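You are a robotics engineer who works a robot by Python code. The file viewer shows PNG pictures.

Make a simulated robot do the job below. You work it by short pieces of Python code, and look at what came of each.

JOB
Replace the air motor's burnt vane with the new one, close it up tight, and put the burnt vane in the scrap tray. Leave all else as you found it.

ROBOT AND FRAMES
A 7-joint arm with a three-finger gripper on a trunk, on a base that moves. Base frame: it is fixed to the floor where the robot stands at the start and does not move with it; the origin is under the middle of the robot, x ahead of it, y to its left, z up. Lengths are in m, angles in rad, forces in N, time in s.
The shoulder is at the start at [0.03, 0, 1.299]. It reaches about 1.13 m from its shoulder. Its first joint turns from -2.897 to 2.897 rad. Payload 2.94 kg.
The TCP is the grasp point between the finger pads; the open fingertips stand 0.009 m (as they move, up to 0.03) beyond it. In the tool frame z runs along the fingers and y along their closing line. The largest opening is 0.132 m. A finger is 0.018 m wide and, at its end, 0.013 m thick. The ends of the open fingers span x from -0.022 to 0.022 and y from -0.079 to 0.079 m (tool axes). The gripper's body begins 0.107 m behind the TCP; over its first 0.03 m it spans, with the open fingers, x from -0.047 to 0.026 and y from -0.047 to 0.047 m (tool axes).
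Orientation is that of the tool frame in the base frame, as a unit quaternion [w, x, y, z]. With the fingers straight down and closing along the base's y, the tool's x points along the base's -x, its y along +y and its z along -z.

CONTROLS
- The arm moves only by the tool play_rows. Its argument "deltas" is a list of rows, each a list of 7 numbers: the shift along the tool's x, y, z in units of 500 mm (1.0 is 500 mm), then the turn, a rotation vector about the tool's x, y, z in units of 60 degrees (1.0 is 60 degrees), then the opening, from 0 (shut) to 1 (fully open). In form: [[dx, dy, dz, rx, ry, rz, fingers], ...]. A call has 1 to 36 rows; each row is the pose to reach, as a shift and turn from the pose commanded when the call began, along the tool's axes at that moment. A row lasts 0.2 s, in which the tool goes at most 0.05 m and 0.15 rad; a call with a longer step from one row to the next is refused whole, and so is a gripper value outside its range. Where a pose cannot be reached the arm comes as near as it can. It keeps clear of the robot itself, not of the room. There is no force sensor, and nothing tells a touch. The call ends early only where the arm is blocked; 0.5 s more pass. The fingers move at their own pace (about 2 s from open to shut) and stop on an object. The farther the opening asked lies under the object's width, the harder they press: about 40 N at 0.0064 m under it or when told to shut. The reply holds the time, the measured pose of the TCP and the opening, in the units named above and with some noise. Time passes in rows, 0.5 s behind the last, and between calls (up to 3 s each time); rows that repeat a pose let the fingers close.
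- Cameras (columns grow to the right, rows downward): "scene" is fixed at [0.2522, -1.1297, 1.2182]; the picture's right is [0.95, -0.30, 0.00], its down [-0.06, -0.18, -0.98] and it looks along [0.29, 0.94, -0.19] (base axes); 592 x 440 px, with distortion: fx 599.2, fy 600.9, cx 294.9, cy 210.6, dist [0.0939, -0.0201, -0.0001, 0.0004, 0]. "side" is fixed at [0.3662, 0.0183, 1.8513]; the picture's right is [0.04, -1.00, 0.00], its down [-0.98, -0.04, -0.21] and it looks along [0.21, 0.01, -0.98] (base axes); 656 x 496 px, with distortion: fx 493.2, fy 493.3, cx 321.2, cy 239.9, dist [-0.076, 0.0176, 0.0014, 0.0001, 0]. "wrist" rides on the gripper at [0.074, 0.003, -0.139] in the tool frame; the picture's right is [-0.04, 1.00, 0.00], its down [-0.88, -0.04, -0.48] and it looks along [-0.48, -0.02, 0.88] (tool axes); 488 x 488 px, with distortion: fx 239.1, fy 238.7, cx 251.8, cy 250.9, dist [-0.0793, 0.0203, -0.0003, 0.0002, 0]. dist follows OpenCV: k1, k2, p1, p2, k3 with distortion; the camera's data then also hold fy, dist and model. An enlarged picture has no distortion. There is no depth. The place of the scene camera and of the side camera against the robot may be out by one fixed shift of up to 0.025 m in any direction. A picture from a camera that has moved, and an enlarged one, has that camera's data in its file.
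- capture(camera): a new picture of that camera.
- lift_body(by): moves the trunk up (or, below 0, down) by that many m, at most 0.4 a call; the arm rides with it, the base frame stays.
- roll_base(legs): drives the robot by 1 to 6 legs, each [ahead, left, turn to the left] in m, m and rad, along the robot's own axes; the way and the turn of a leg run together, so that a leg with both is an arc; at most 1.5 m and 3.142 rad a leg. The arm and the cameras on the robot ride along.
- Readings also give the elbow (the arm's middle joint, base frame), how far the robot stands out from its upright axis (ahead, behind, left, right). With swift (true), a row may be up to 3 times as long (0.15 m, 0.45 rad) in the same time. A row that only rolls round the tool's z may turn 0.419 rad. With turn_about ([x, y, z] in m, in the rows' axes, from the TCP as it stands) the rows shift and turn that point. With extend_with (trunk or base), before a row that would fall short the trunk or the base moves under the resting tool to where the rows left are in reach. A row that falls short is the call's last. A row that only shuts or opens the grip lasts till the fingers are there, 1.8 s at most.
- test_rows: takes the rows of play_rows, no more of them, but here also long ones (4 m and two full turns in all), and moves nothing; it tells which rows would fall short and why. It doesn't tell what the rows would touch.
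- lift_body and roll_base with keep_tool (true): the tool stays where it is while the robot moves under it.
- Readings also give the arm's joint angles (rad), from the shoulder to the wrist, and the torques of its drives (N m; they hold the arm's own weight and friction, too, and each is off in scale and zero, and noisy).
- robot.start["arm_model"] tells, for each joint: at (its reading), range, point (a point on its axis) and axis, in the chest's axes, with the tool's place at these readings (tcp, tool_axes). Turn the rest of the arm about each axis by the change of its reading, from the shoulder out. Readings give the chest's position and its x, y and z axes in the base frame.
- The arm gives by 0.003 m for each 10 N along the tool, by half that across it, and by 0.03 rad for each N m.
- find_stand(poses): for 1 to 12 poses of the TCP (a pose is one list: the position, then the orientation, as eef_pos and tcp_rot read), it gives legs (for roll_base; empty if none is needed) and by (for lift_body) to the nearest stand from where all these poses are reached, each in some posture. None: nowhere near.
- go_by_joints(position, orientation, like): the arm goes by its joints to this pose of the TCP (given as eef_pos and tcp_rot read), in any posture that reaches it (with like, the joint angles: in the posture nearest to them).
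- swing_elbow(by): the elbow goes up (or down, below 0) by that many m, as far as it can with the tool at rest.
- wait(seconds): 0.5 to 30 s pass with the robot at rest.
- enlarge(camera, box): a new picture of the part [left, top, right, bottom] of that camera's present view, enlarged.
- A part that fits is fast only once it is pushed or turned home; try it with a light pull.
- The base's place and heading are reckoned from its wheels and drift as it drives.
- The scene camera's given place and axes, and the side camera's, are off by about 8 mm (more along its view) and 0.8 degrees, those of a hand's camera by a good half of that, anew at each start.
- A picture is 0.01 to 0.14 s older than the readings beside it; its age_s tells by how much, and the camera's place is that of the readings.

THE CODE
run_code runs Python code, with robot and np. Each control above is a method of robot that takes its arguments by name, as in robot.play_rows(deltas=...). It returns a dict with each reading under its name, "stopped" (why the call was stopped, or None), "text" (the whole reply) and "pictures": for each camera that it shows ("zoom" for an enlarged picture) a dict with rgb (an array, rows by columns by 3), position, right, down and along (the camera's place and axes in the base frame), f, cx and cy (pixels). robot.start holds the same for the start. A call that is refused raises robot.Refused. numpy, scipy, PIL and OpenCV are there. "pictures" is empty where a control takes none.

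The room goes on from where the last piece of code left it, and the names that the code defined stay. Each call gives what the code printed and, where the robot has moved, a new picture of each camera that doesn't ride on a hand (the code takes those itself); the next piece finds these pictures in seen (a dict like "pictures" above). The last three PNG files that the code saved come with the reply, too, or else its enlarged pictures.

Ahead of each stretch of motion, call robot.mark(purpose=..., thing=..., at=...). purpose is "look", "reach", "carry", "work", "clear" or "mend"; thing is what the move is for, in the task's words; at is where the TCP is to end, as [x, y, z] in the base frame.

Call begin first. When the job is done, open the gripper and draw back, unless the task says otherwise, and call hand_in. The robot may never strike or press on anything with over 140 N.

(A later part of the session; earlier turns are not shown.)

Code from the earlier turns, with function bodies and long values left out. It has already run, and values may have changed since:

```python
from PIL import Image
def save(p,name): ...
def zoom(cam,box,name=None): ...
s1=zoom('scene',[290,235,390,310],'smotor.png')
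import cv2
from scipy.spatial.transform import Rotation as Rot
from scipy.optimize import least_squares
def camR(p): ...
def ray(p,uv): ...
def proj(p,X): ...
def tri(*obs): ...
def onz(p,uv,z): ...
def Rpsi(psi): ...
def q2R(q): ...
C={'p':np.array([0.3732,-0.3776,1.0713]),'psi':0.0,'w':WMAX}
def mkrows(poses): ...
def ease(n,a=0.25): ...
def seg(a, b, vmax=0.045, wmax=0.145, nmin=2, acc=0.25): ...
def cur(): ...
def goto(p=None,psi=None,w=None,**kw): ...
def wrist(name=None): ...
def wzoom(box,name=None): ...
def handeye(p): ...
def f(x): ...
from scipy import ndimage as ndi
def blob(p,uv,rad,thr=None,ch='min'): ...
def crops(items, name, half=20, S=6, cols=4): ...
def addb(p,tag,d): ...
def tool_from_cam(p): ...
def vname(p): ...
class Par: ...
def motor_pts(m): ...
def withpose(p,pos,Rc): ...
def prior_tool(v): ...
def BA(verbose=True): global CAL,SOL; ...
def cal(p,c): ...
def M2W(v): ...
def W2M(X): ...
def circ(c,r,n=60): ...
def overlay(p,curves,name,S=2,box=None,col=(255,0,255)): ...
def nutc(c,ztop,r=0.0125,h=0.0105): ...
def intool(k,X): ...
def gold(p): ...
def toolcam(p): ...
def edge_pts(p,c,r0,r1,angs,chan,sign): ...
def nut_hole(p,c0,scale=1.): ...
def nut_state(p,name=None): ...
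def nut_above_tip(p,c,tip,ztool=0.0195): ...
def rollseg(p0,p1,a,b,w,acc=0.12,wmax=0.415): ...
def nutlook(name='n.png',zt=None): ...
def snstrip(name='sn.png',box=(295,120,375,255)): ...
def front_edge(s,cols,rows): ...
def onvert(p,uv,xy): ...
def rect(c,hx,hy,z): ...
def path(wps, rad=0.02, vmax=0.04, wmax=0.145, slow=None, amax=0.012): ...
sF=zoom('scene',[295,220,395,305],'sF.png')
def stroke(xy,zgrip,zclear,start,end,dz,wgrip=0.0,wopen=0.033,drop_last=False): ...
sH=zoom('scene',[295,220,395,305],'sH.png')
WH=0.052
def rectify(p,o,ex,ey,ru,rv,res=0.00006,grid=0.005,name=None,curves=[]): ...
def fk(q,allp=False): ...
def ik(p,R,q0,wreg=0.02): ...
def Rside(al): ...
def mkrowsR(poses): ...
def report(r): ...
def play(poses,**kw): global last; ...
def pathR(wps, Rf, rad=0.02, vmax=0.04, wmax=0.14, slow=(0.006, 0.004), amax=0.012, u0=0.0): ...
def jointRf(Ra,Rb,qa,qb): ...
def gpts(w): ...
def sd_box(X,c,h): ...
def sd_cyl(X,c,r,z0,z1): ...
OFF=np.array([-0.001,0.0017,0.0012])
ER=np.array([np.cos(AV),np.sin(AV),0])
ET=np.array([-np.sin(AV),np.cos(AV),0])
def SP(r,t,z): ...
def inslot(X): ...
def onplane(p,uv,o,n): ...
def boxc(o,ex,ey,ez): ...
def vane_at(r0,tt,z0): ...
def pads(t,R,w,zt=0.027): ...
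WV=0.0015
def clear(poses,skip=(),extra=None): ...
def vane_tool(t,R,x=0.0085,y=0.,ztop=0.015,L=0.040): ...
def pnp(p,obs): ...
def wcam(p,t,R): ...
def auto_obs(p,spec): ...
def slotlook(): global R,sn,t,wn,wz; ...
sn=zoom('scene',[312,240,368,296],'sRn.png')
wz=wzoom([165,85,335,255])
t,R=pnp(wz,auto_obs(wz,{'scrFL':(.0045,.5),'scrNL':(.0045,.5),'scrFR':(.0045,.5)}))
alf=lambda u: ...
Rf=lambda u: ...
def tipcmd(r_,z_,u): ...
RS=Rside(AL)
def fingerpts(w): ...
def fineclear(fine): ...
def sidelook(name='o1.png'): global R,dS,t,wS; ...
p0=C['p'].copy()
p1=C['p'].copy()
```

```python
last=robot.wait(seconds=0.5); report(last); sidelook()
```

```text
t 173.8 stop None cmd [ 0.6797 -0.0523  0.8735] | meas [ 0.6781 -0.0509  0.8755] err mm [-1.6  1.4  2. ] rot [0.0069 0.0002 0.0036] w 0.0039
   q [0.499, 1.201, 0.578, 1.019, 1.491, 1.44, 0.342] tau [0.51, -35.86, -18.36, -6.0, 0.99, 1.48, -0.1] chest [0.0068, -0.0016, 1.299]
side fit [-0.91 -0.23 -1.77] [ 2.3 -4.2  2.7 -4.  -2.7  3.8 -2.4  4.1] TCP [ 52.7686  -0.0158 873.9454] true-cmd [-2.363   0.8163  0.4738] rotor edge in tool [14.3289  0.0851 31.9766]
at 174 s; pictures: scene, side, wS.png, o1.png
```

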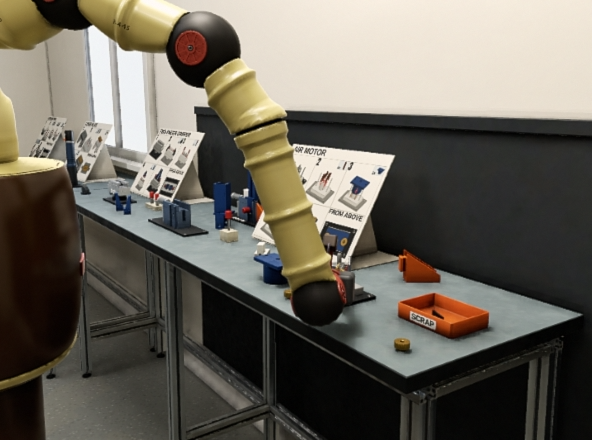

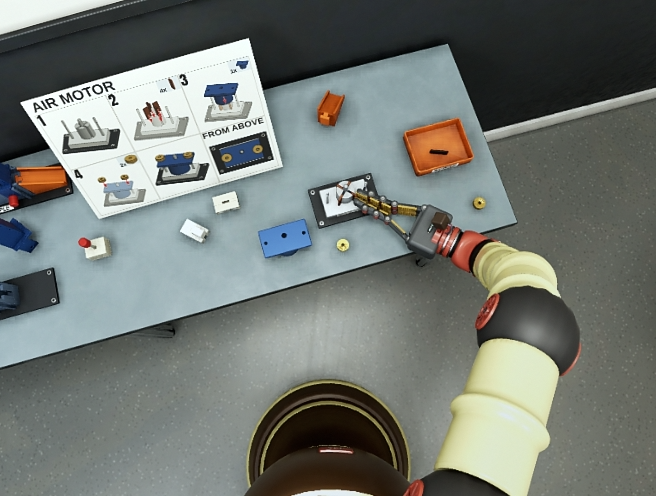

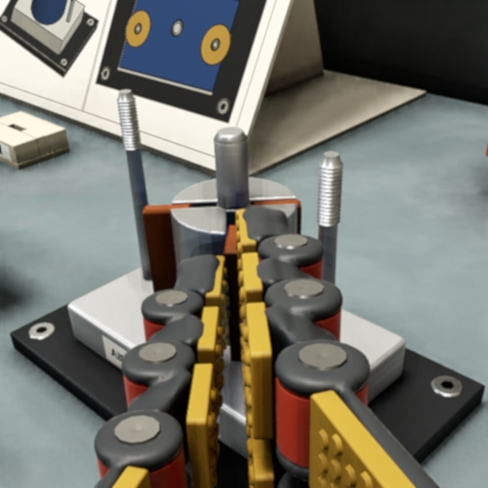

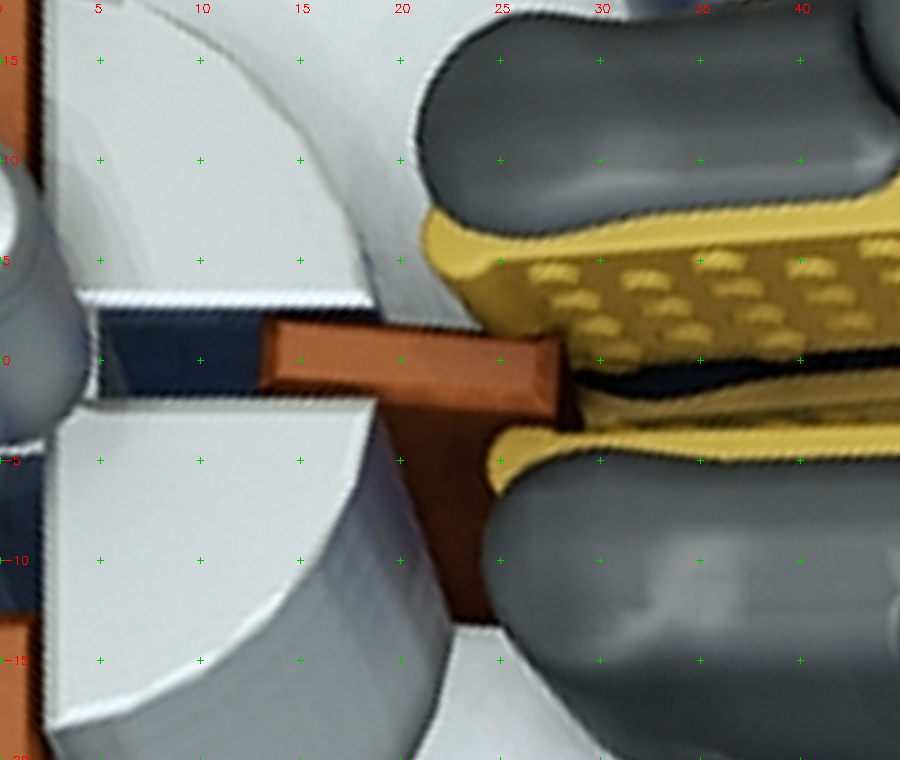

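```python
p1=C['p'].copy()
r=play([(p1-ER*0.0012+ET*0.0002,RS,WV),(p1-ER*0.0012+ET*0.0002,RS,WV)])
sidelook()
```

```text
t 174.4 stop None cmd [ 0.6804 -0.0514  0.8735] | meas [ 0.6781 -0.0501  0.8745] err mm [-2.3  1.3  1. ] rot [0.005  0.0008 0.0055] w 0.0039
   q [0.497, 1.203, 0.576, 1.018, 1.489, 1.438, 0.346] tau [-0.48, -36.22, -19.1, -6.92, 1.43, 1.34, -0.1] chest [0.0064, -0.0019, 1.299]
side fit [ 0.24 -1.32 -1.21] [ 2.1 -3.9  2.4 -3.8 -2.4  3.8 -2.4  3.8] TCP [ 52.3093   0.6833 872.7006] true-cmd [-2.2531 -0.07   -0.771 ] rotor edge in tool [15.5477 -0.5385 31.3098]
at 174 s; pictures: scene, side, wS.png, o1.png
```

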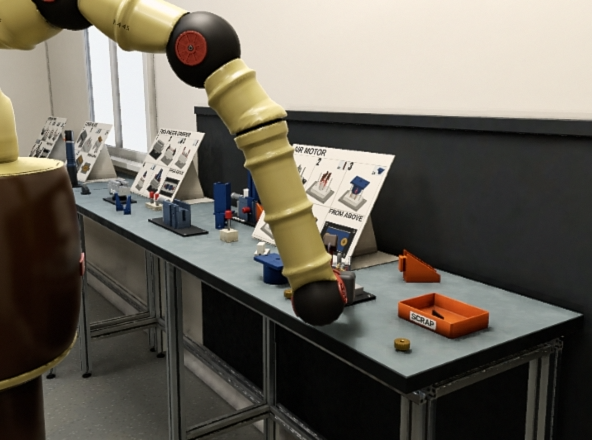

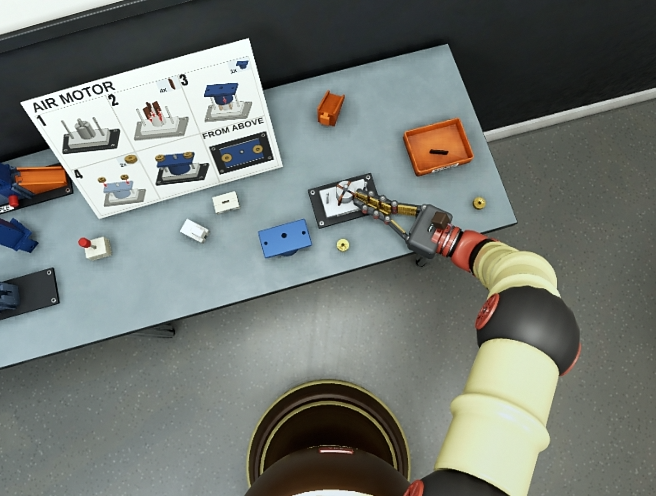

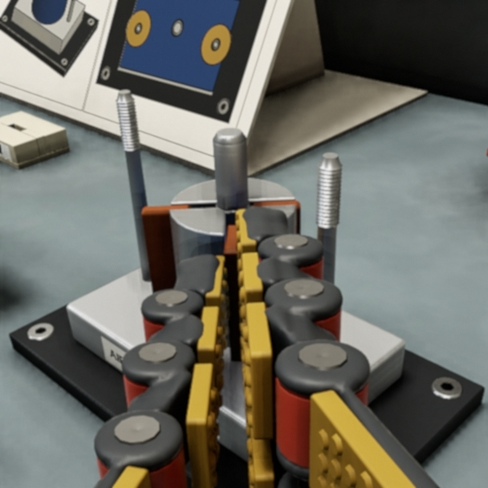

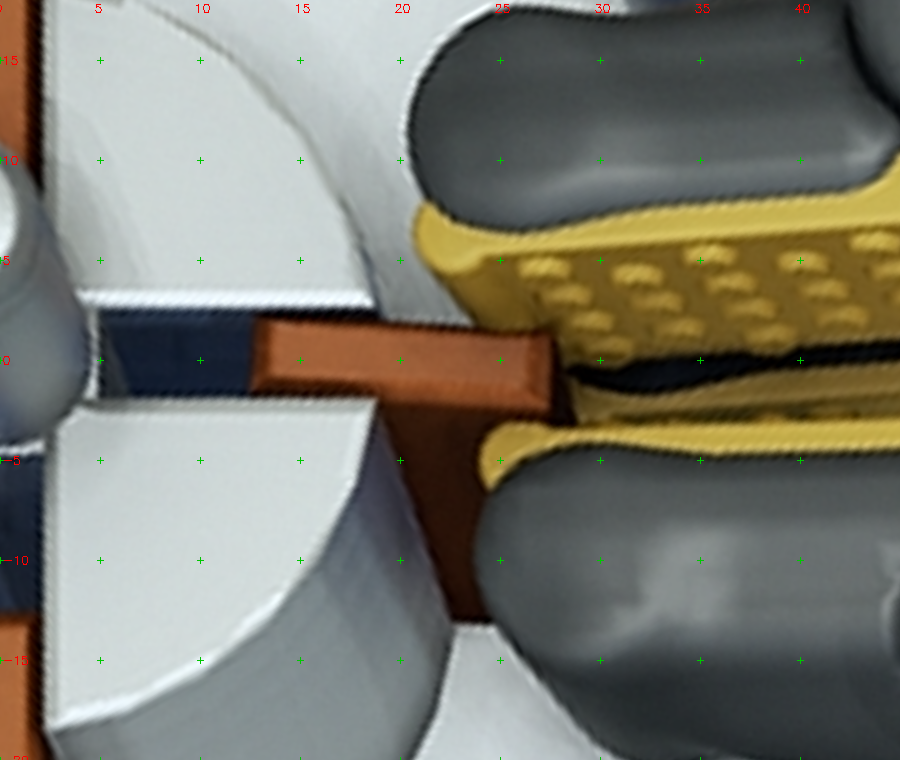

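```python
robot.mark(purpose='clear',thing='new vane',at=[0.668,-0.072,0.885])
r=play([(C['p'].copy(),RS,0.0105)])
sidelook()
```

```text
t 175.2 stop None cmd [ 0.6804 -0.0514  0.8735] | meas [ 0.6792 -0.0502  0.8736] err mm [-1.2  1.2  0.1] rot [0.0034 0.0029 0.0015] w 0.0106
   q [0.496, 1.201, 0.578, 1.019, 1.491, 1.435, 0.347] tau [0.13, -37.44, -19.0, -6.15, 0.83, 2.23, 0.16] chest [0.0082, -0.0012, 1.3002]
side fit [ 0.31  0.2  -0.1 ] [ 0.3 -0.4  0.5 -0.  -0.6  0.3 -0.2  0.2] TCP [ 49.99     1.4845 873.0166] true-cmd [-0.4893  1.6358 -0.455 ] rotor edge in tool [14.968  -1.4748 29.0193]
at 175 s; pictures: scene, side, wS.png, o1.png
```

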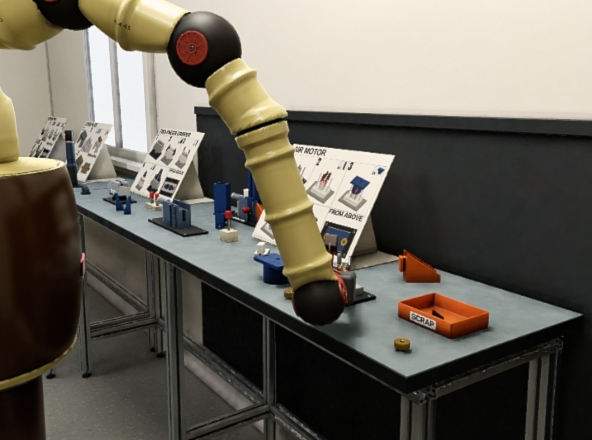

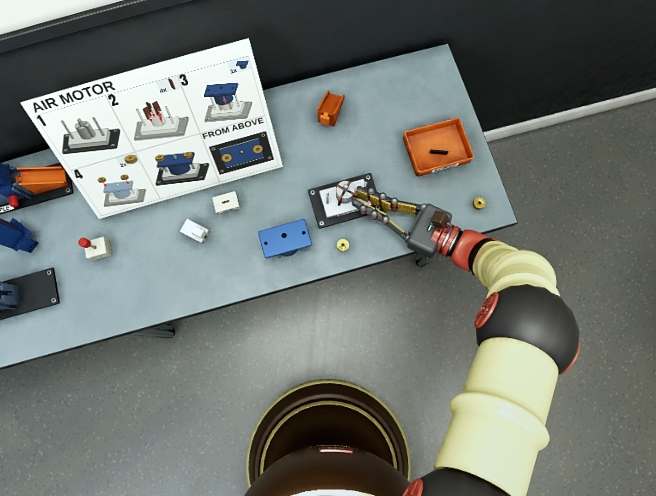

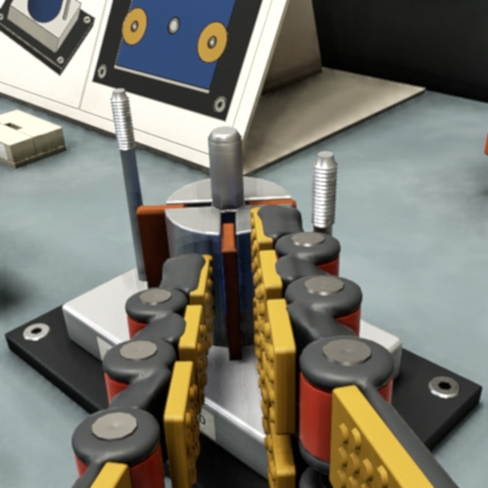

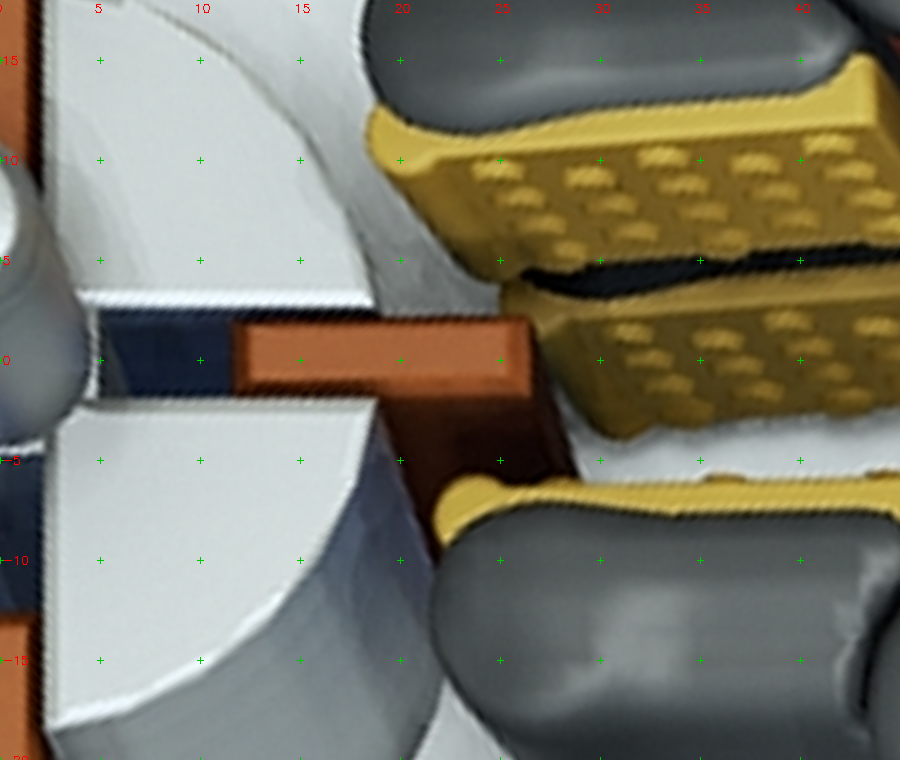

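```python
dHs=zoom('side',[245,208,360,268]); cH=cal(dHs,'side'); ZH=0.8697
hL,hR,hS=[onz(cH,uv,ZH) for uv in[(119,281),(334.5,220.5),(223.3,236.5)]]; HCp=(hL+hR)/2; yawH=np.arctan2(*(hL-hR)[1::-1])-np.pi/2; print(HCp,yawH)
PH2=yawH-np.pi/2; gH=HCp+[0,0,0.0122]-OFF
qa=np.array(last['joint angles']); qb,e=ik(gH+[0,0,0.04],Rpsi(PH2),[-0.2,0.64,0.6,1.44,0,0.5,1.45]); print(qb,e)
Rf=jointRf(C['R'],Rpsi(PH2),qa,qb); p0=C['p'].copy(); zb=RS[:,2]
poses=pathR([(p0-zb*0.022-ET*0.0015,0,0.0105),(p0-zb*0.045-ET*0.004+[0,0,0.025],0.05,0.0105),([0.635,-0.06,0.962],0.4,0.03),([gH[0]+0.003,gH[1]-0.02,0.962],0.97,0.074),(gH+[0,0,0.04],1,0.074),(gH,1,0.074)],Rf,rad=[0.006,0.02,0.04,0.03,0.01],vmax=0.04,amax=0.008,slow=(0.005,0.004))
print(len(poses)); clear(poses); print(robot.test_rows(deltas=mkrowsR(poses))['text'])
robot.mark(purpose='reach',thing="air motor's housing",at=[float(x) for x in gH+OFF])
r=play(poses); C['psi']=PH2
wT=wrist('wT.png'); wTz=wzoom([155,120,345,310],'wTz.png'); dT2=zoom('side',[325,170,369,210],'dT2.png')
```

```text
[0.5973 0.1158 0.8697] 0.32053497423600263
[-0.1943  0.5757  0.5958  1.4774  0.003   0.4897  1.4421] 1.8913836370037304e-05
21
{'table': (23.2, 0), 'plate': (21.4, 0), 'block': (7.7, 0), 'rotor': (11.0, 0), 'shaft': (23.7, 0), 'studL': (35.0, 12), 'studR': (2.4, 0), 'housing': (7.0, 18)}
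every row is in reach
t 180.4 stop None cmd [0.5983 0.1141 0.8807] | meas [0.5978 0.1158 0.8813] err mm [-0.5  1.7  0.6] rot [-0.0005  0.0028 -0.0012] w 0.0741
   q [-0.197, 0.641, 0.616, 1.442, 0.005, 0.442, 1.443] tau [-0.25, -32.2, -21.27, -6.87, 0.04, -0.22, 0.03] chest [0.0074, 0.0018, 1.2989]
at 180 s; pictures: scene, side, wT.png, wTz.png, dT2.png
```

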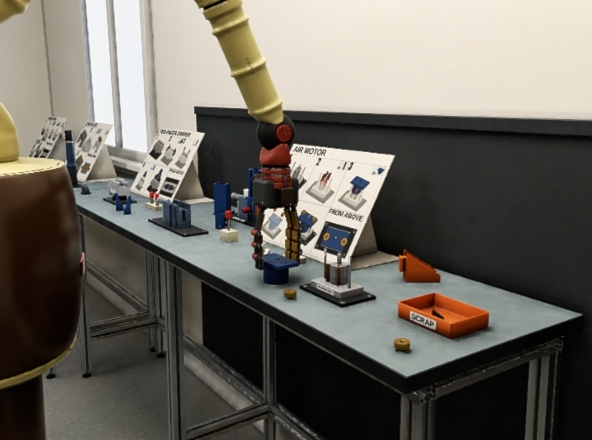

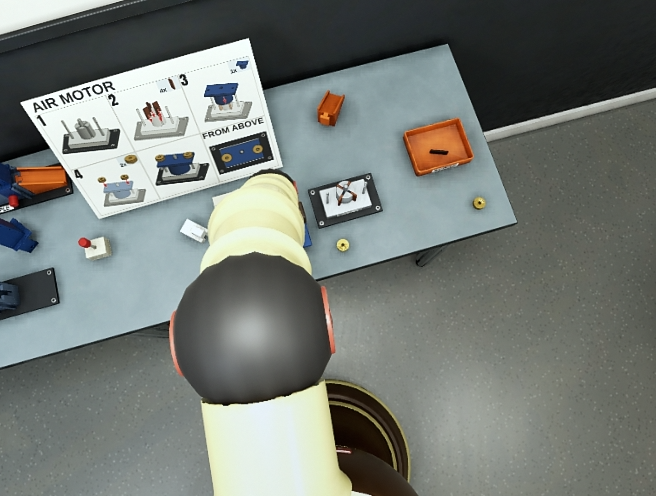

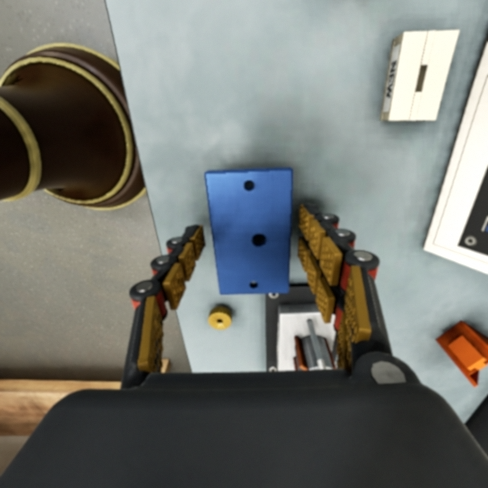

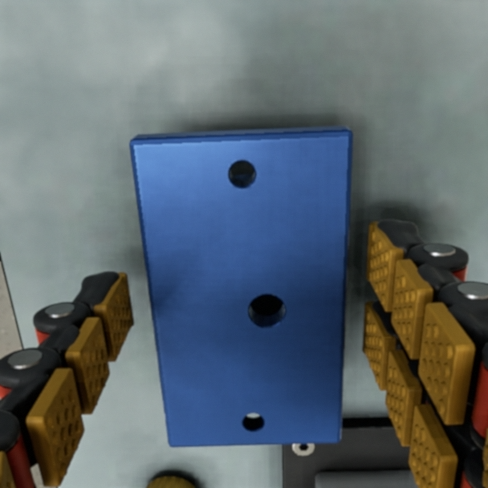

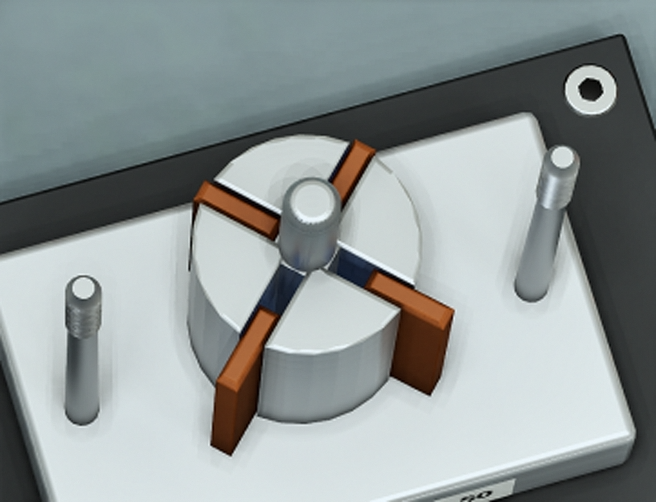

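```python
robot.mark(purpose='carry',thing="air motor's housing",at=[0.696,-0.0062,0.906])
p0=C['p'].copy(); PH3=CAL['m'][3]-np.pi/2
hovH=M2W([0,0,0]); hovH[2]=0.951; hovH=hovH-np.array([-0.001,0.0015,0.0018])
Cw=C['w']; C['w']=WH
rest=path([(p0+[0,0,0.03],PH2,WH),(p0+[0.012,-0.012,0.108],PH2,WH),([hovH[0],hovH[1],0.99],PH3,WH),(hovH,PH3,WH)],rad=[0.01,0.035,0.018],vmax=0.035,amax=0.008,slow=(0.004,0.003))
C['w']=Cw
hp=np.array([[0.028*np.cos(a),0.028*np.sin(a),0.062] for a in np.linspace(0,6.28,40)]+[[x,y,0.02] for x in np.linspace(-.05,.05,21) for y in np.linspace(-.029,.029,7)])
print(len(rest)); clear(rest[2:],skip=('housing',),extra=hp)
r=play([(p0,PH2,WH)]+rest)
wU=wrist('wU.png'); wUz=wzoom([155,120,345,310],'wUz.png'); sU=zoom('scene',[305,220,385,295],'sU.png')
```

```text
13
{'table': (44.5, 0), 'plate': (57.9, 0), 'block': (46.2, 10), 'rotor': (6.3, 10), 'shaft': (18.1, 8), 'studL': (8.9, 8), 'studR': (9.5, 8)}
t 184.5 stop None cmd [ 0.697  -0.0077  0.9492] | meas [ 0.6964 -0.0056  0.951 ] err mm [-0.6  2.1  1.8] rot [-0.0016  0.0012  0.0046] w 0.0575
   q [0.009, 0.696, 0.485, 1.278, -0.003, 0.677, 1.246] tau [-0.45, -38.13, -24.02, -9.44, 0.14, -0.25, 0.11] chest [0.0079, 0.0012, 1.2995]
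at 185 s; pictures: scene, side, wU.png, wUz.png, sU.png
```

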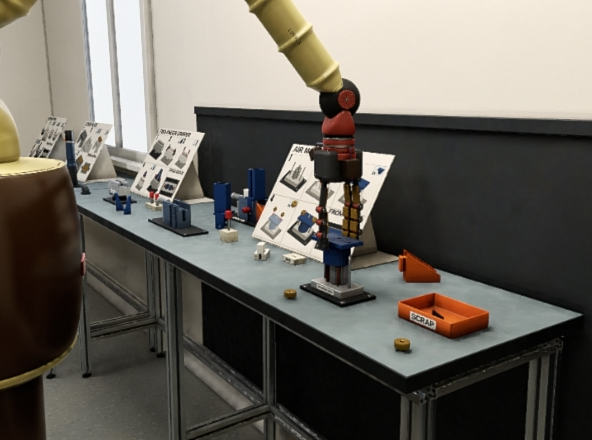

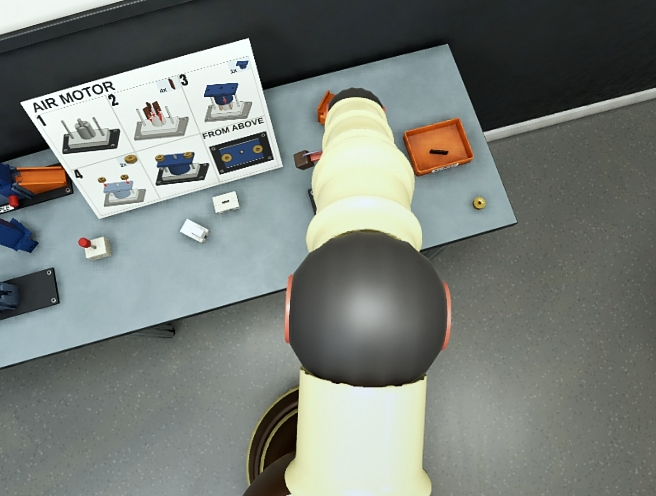

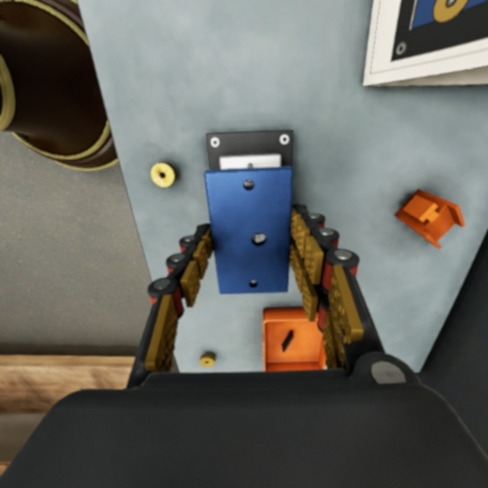

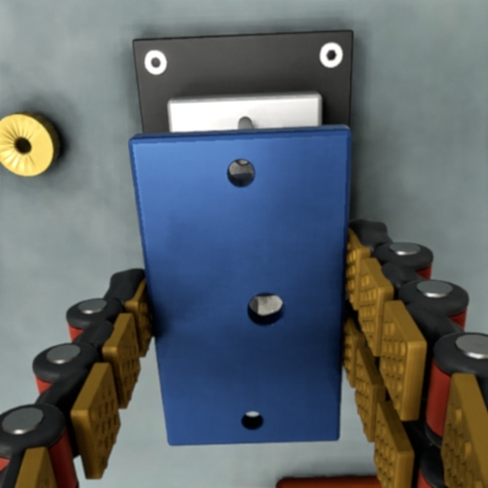

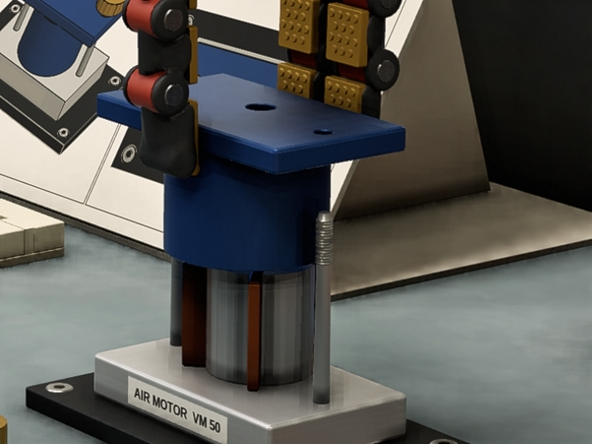

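```python
def hole(p,uv,rad):
    im=np.asarray(p['rgb']).astype(float); ch=im[...,2]-im[...,0]
    q={'rgb':np.repeat((255-np.clip(ch*2,0,255))[...,None],3,2)}
    c=blob(q,uv,rad,.5); return blob(q,c,rad,.5)
def vedge(p,x0,x1,y0,y1,sign,chan):
    xs=[]
    for y in range(y0,y1):
        v=ndi.gaussian_filter1d(chan[y,x0:x1],1.0); g=sign*np.gradient(v); i=np.clip(g.argmax(),1,len(g)-2)
        xs.append((x0+i+0.5*(g[i-1]-g[i+1])/(g[i-1]-2*g[i]+g[i+1]-1e-9),y))
    return np.array(xs)
def cyl_center(p,xl,xr,yl,yr):
    im=np.asarray(p['rgb']).astype(float); ch=im[...,0]+im[...,1]; c=cal(p,'scene'); out=[]
    e=vedge(p,xl-8,xl+8,*yl,-1,ch); m=np.median(e,axis=0); out.append(m)
    if xr: e=vedge(p,xr-8,xr+8,*yr,1,ch); out.append(np.median(e,axis=0))
    res=[]
    for m in out:
        o,d=ray(c,m); n=np.array([d[1],-d[0],0]); n/=np.linalg.norm(n); res.append((o-M2W([0,0,0]))@n*1e3)
    return np.round(res,2),out
def housinglook(names=('wUz.png','sU.png')):
    global t,R,wz,sn,HPOS
    wz=wzoom([155,120,345,310],names[0]); sn=zoom('scene',[305,220,385,295],names[1])
    obs=auto_obs(wz,{'scrFL':(.0045,.5),'scrNL':(.0045,.5)})
    t,R=pnp(wz,obs); print('TCP',W2M(t)*1e3,t[2],'true-cmd',(t-C['p'])*1e3,'rot',Rot.from_matrix(R@Rpsi(PH3).T).as_rotvec())
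    hs=[hole(wz,uv,rad) for uv,rad in[((241,173),14),((266,308),18),((252,420),11)]]
    L=np.array([[0,.0401,0],[.0053,0,0],[0,-.0401,0]]); c=wcam(wz,t,R); Rm=R@Rpsi(-np.pi/2).T
    def f(x): Rr=Rot.from_rotvec([0,0,x[3]]).as_matrix()@Rm; return np.concatenate([proj(c,t+x[:3]+Rr@l)-h for l,h in zip(L,hs)])
    s=least_squares(f,[0,0,-0.012,0],x_scale=1e-3); HPOS=t+s.x[:3]; Rr=Rot.from_rotvec([0,0,s.x[3]]).as_matrix()@Rm
    print('holes',np.round(hs,1).tolist(),s.fun.round(1),'lid in tool',R.T@s.x[:3]*1e3,'lid centre',W2M(HPOS)[:2]*1e3,HPOS[2],'bottom',W2M(HPOS-Rr[:,2]*.05)[:2]*1e3,'yaw',np.arctan2(Rr[1,0],Rr[0,0])-CAL['m'][3])
    cs=cal(sn,'scene'); cv=[circ(M2W([0,0,0])*[1,1,0]+[0,0,HPOS[2]-.0497],.028),rect((0,0),.029,.05,HPOS[2])]+[circ([*CAL['M'][k][:2],HPOS[2]],rr) for k,rr in[('studL',.0035),('studR',.0035),('shaft',.005)]]
    overlay(cs,cv,'o1.png',S=3,box=[80,50,430,400])
housinglook()
print('seated',cyl_center(sF,181,None,(270,320),None),cyl_center(s1,196,None,(200,250),None))
print('now',cyl_center(sn,164,None,(215,245),None))
```

```text
pnp [-0.19 -0.11  0.2 ] [-0.  0. -0.] res [ 0.1  0.  -0.1 -0. ]
TCP [  0.1645   0.3846 122.3857] 0.950359365840144 true-cmd [-0.9633  1.9167  1.1594] rot [-0.0017  0.001   0.0041]
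holes [[240.4, 172.3], [265.1, 308.5], [251.9, 419.9]] [ 0.1 -0.1 -0.3  0.2  0.2 -0.1] lid in tool [ 0.9975 -0.0682 12.6632] lid centre [0.0736 1.3652] 0.9376949604208856 bottom [0.0002 1.2993] yaw 0.003436234898187396
seated (array([-28.63]), [array([180.9877, 294.5   ])]) (array([-28.69]), [array([195.9417, 224.5   ])])
now (array([-29.89]), [array([163.0449, 229.5   ])])
at 185 s; pictures: wUz.png, sU.png, o1.png
```

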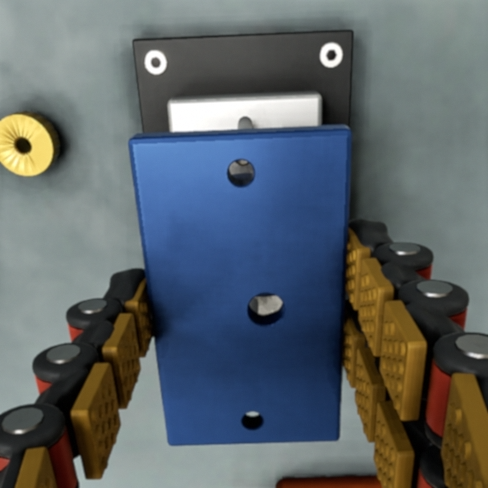

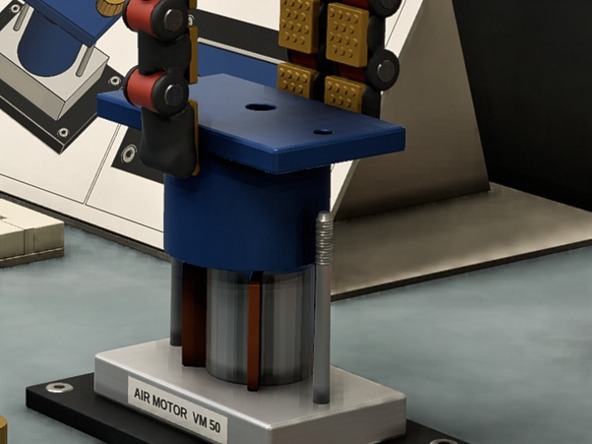

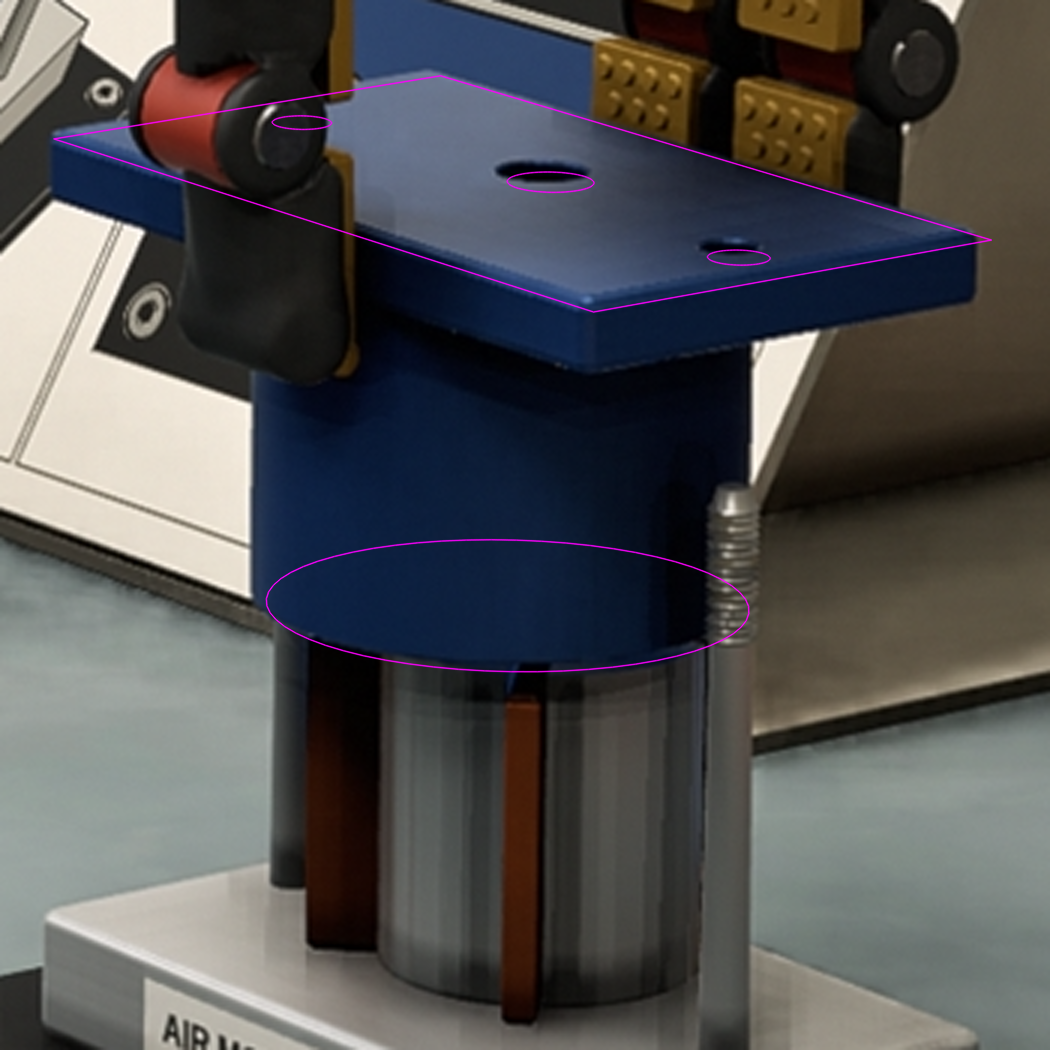

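```python
p0=C['p'].copy(); d=np.array([0.0005,-0.001,0]); ps=C['psi']-0.002
r=play([(p0+d+[0,0,-0.0015],ps,WH),(p0+d+[0,0,-0.003],ps,WH),(p0+d+[0,0,-0.004],ps,WH)])
housinglook(); print('now',cyl_center(sn,166,None,(225,255),None))
```

```text
t 185.4 stop None cmd [ 0.6975 -0.0087  0.9452] | meas [ 0.697  -0.0074  0.9465] err mm [-0.5  1.3  1.3] rot [-0.0016  0.0012  0.0066] w 0.0575
   q [0.01, 0.705, 0.487, 1.272, -0.003, 0.674, 1.244] tau [-0.65, -39.02, -23.65, -10.21, -0.01, -0.22, 0.03] chest [0.0077, 0.0012, 1.2995]
pnp [-0.34 -0.27  0.19] [-0.      0.0001  0.    ] res [ 0.   0.  -0.1 -0. ]
TCP [  0.1941  -1.0349 118.5091] 0.9464828012363533 true-cmd [-0.9935  1.5768  1.2828] rot [-0.0015  0.001   0.0038]
holes [[240.5, 172.4], [265.1, 308.6], [251.9, 419.9]] [ 0.1 -0.1 -0.3  0.1  0.2 -0.1] lid in tool [ 0.9589 -0.0727 12.7076] lid centre [ 0.0994 -0.091 ] 0.9337741876185869 bottom [ 0.0268 -0.1488] yaw 0.002815225884223782
now (array([-28.78]), [array([166.1372, 239.5   ])])
at 185 s; pictures: scene, side, wUz.png, sU.png, o1.png
```

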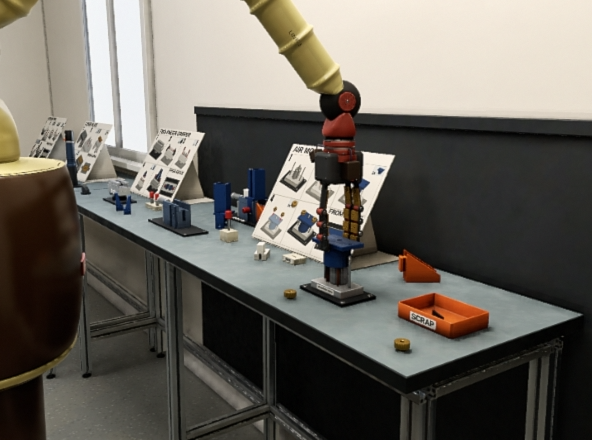

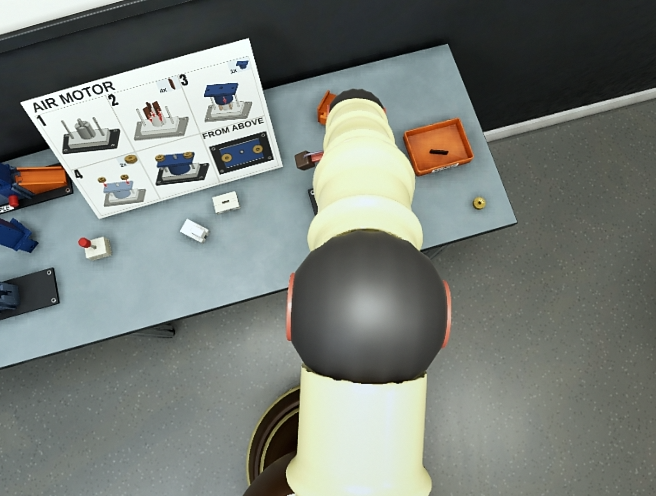

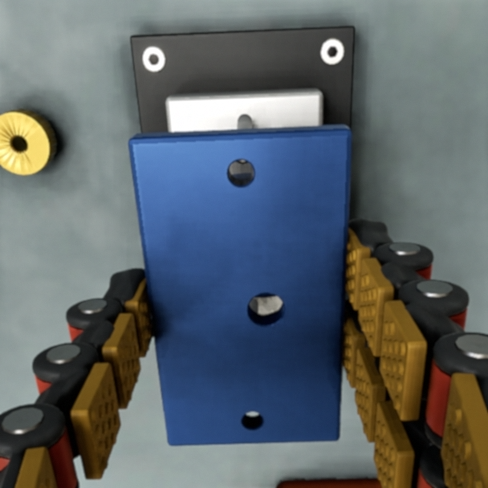

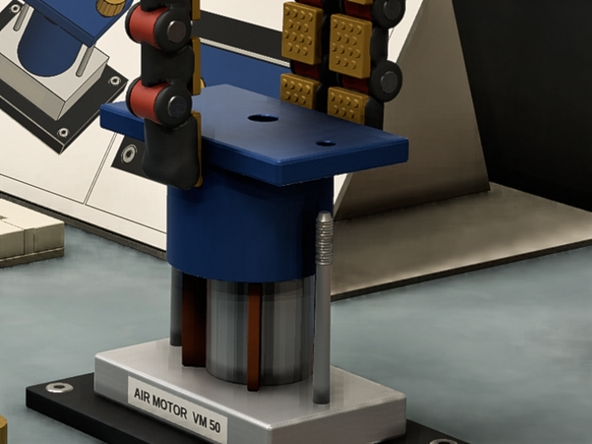

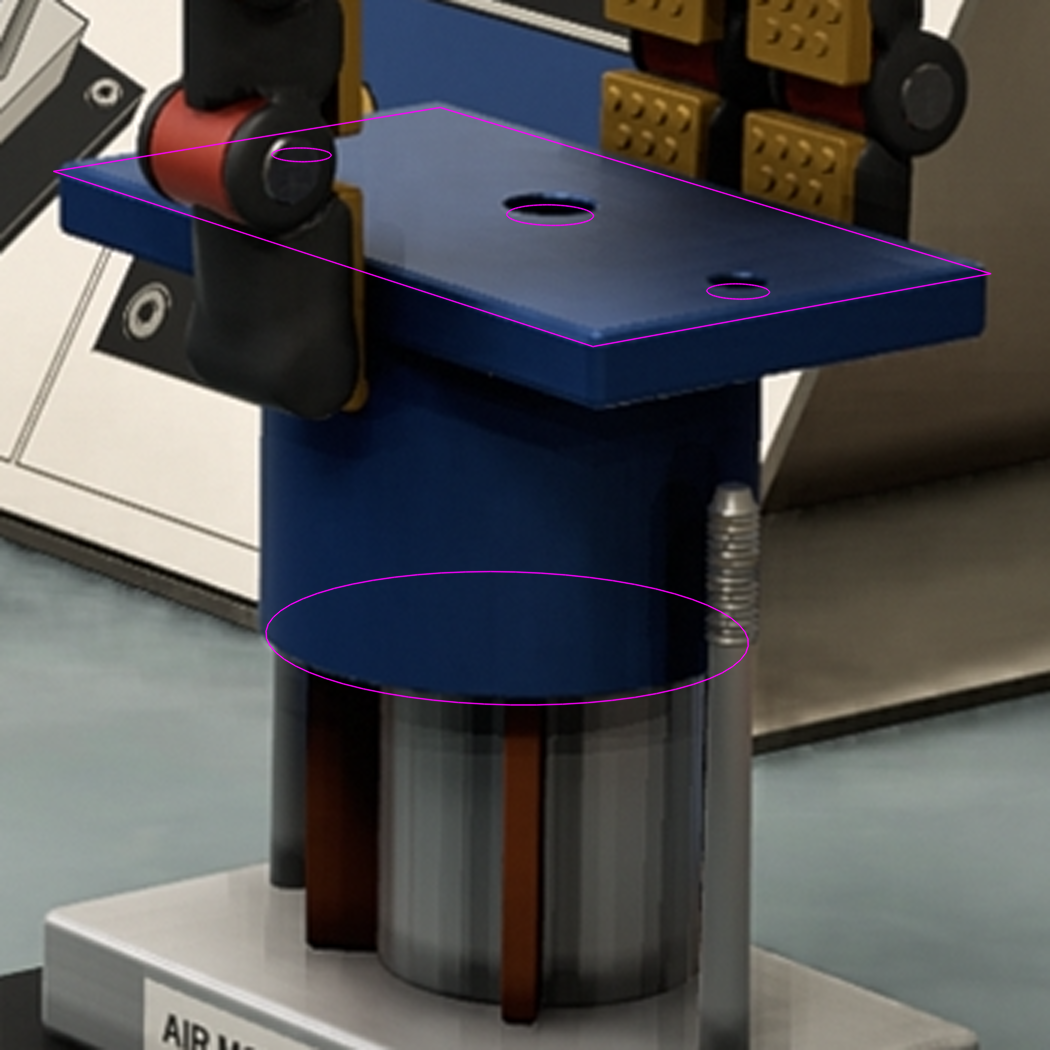

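```python
robot.mark(purpose='work',thing="air motor's housing",at=[0.696,-0.0072,0.906])
p0=C['p'].copy(); ps=C['psi']
r=play([(p0+[0,0,-z],ps,WH) for z in(0.0015,0.003,0.0045,0.006)])
housinglook(); print('now',cyl_center(sn,166,None,(240,270),None))
```

```text
t 186.6 stop None cmd [ 0.6975 -0.0087  0.9392] | meas [ 0.6971 -0.0074  0.94  ] err mm [-0.4  1.3  0.8] rot [-0.0044  0.0007  0.0066] w 0.0575
   q [0.01, 0.714, 0.49, 1.269, -0.003, 0.665, 1.244] tau [-0.56, -39.0, -24.49, -9.81, -0.17, -0.32, -0.06] chest [0.0078, 0.0012, 1.2994]
pnp [-0.58  0.02 -0.14] [-0.      0.0001  0.0001] res [-0.1 -0.   0.   0. ]
TCP [ -0.2853  -0.898  111.9205] 0.9398941927136892 true-cmd [-1.4917  1.5578  0.6942] rot [-0.003   0.0017  0.004 ]
holes [[240.5, 172.3], [265.0, 309.0], [251.9, 419.9]] [ 0.1  0.  -0.2 -0.2  0.1  0.1] lid in tool [ 0.9783 -0.0862 12.564 ] lid centre [-0.4069  0.0505] 0.9273282067698485 bottom [-0.533  -0.0668] yaw 0.0026586109925342827
now (array([-29.23]), [array([164.6907, 254.5   ])])
at 187 s; pictures: scene, side, wUz.png, sU.png, o1.png
```

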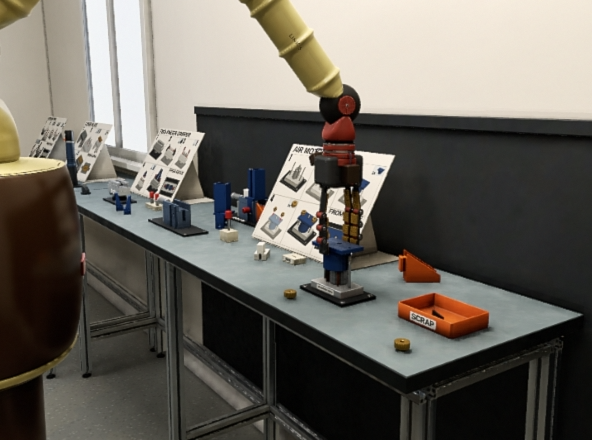

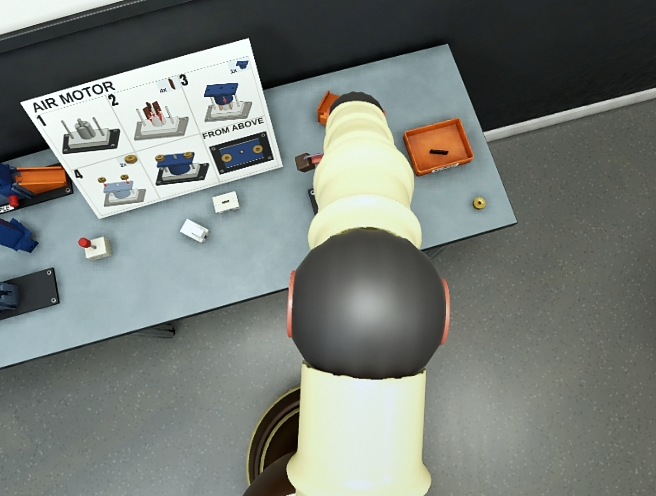

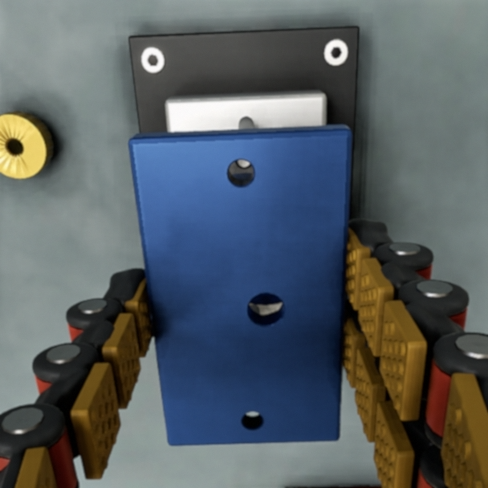

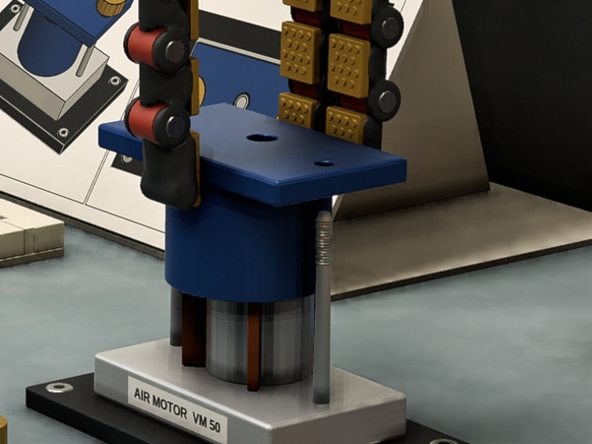

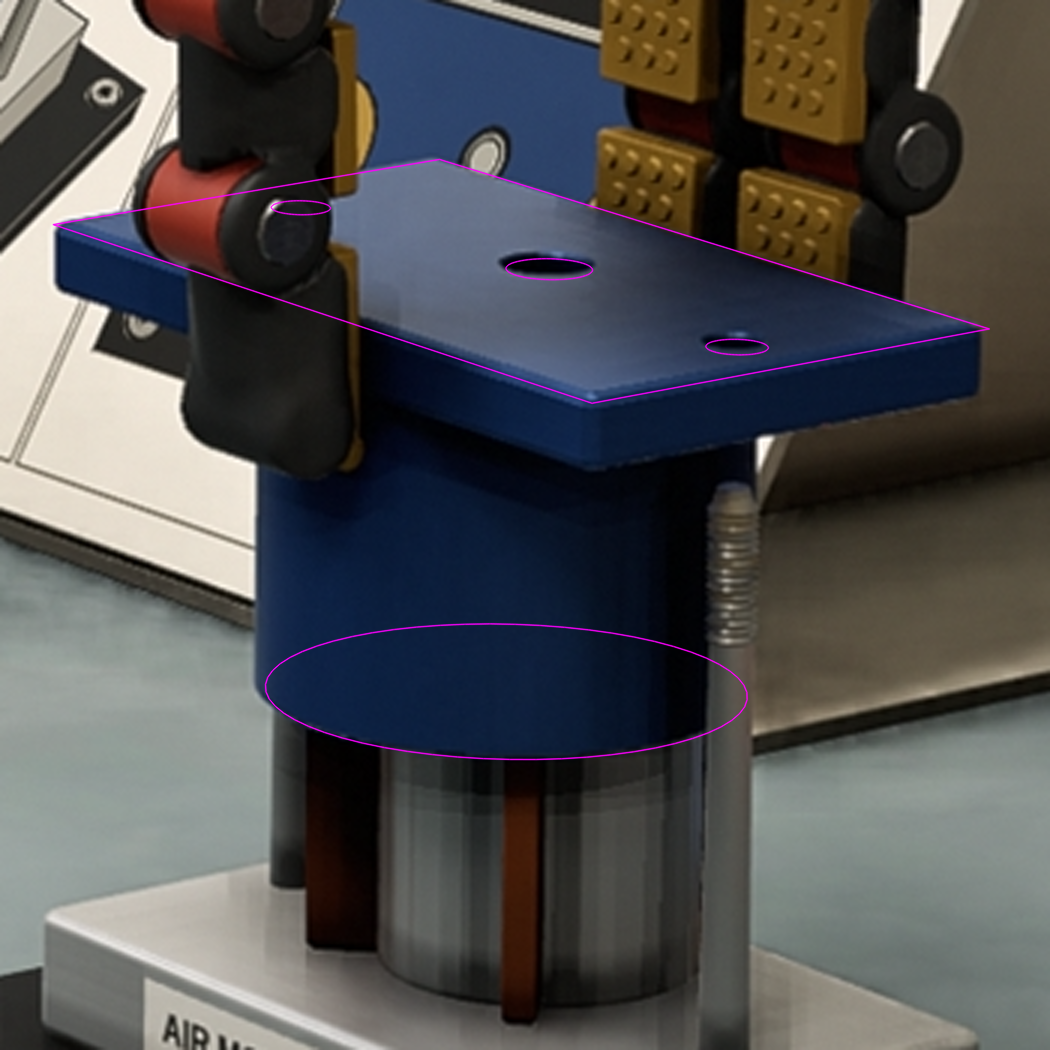

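```python
p0=C['p'].copy(); ps=C['psi']; d=np.array([0.0003,0.0001,0])
r=play([(p0+d+[0,0,-z],ps,WH) for z in(0.002,0.005,0.008,0.0105,0.013,0.0155,0.018)])
wz=wzoom([155,120,345,310],'wUz.png'); sn=zoom('scene',[305,220,385,295],'sU.png')
```

```text
t 188.5 stop None cmd [ 0.6978 -0.0086  0.9212] | meas [ 0.6971 -0.0081  0.9217] err mm [-0.7  0.5  0.5] rot [-0.0032  0.0024  0.0039] w 0.0575
   q [0.01, 0.745, 0.494, 1.25, -0.003, 0.649, 1.244] tau [0.28, -39.46, -24.98, -10.42, 0.02, -0.6, -0.04] chest [0.0076, 0.0012, 1.2995]
at 188 s; pictures: scene, side, wUz.png, sU.png
```

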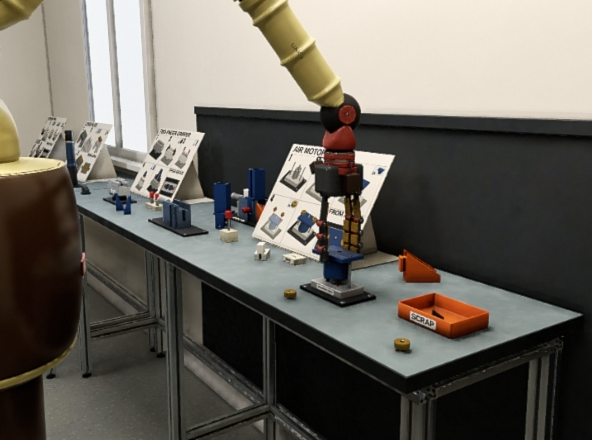

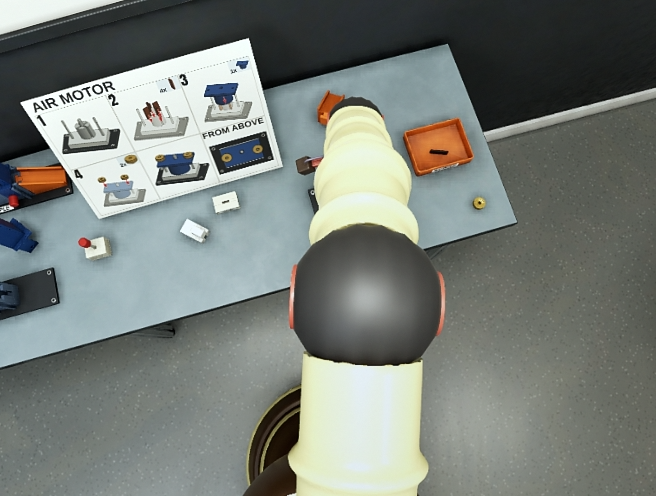

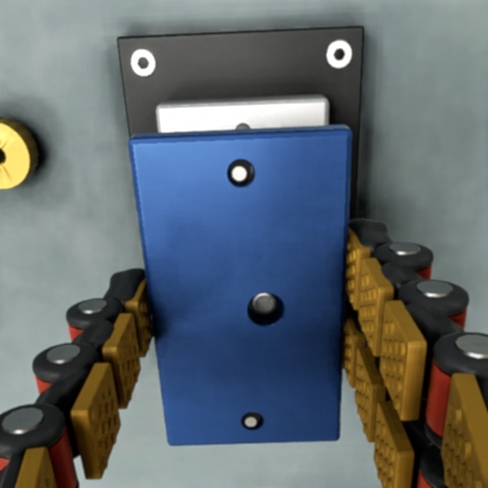

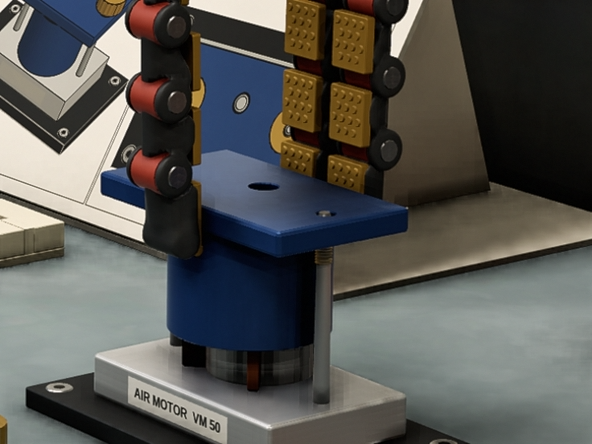

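```python
p0=C['p'].copy(); ps=C['psi']
r=play([(p0+[0,0,-z],ps,WH) for z in(0.003,0.007,0.011,0.014,0.016,0.0172)])
wz=wzoom([155,120,345,310],'wUz.png'); sV2=zoom('scene',[295,220,395,305])
Image.fromarray(np.hstack([cv2.resize(np.asarray(s['rgb']).astype(np.uint8)[160:400,170:410],None,fx=3,fy=3,interpolation=cv2.INTER_CUBIC) for s in(sH,sV2)])).save('o1.png')
```

```text
t 189.9 stop None cmd [ 0.6978 -0.0086  0.904 ] | meas [ 0.6981 -0.0073  0.9062] err mm [0.3 1.3 2.2] rot [-0.0016  0.0012  0.0066] w 0.0575
   q [0.012, 0.771, 0.501, 1.236, -0.002, 0.628, 1.241] tau [-1.87, -36.23, -23.16, -8.24, -0.02, -0.44, 0.04] chest [0.0074, 0.0014, 1.2995]
at 190 s; pictures: scene, side, wUz.png, o1.png
```

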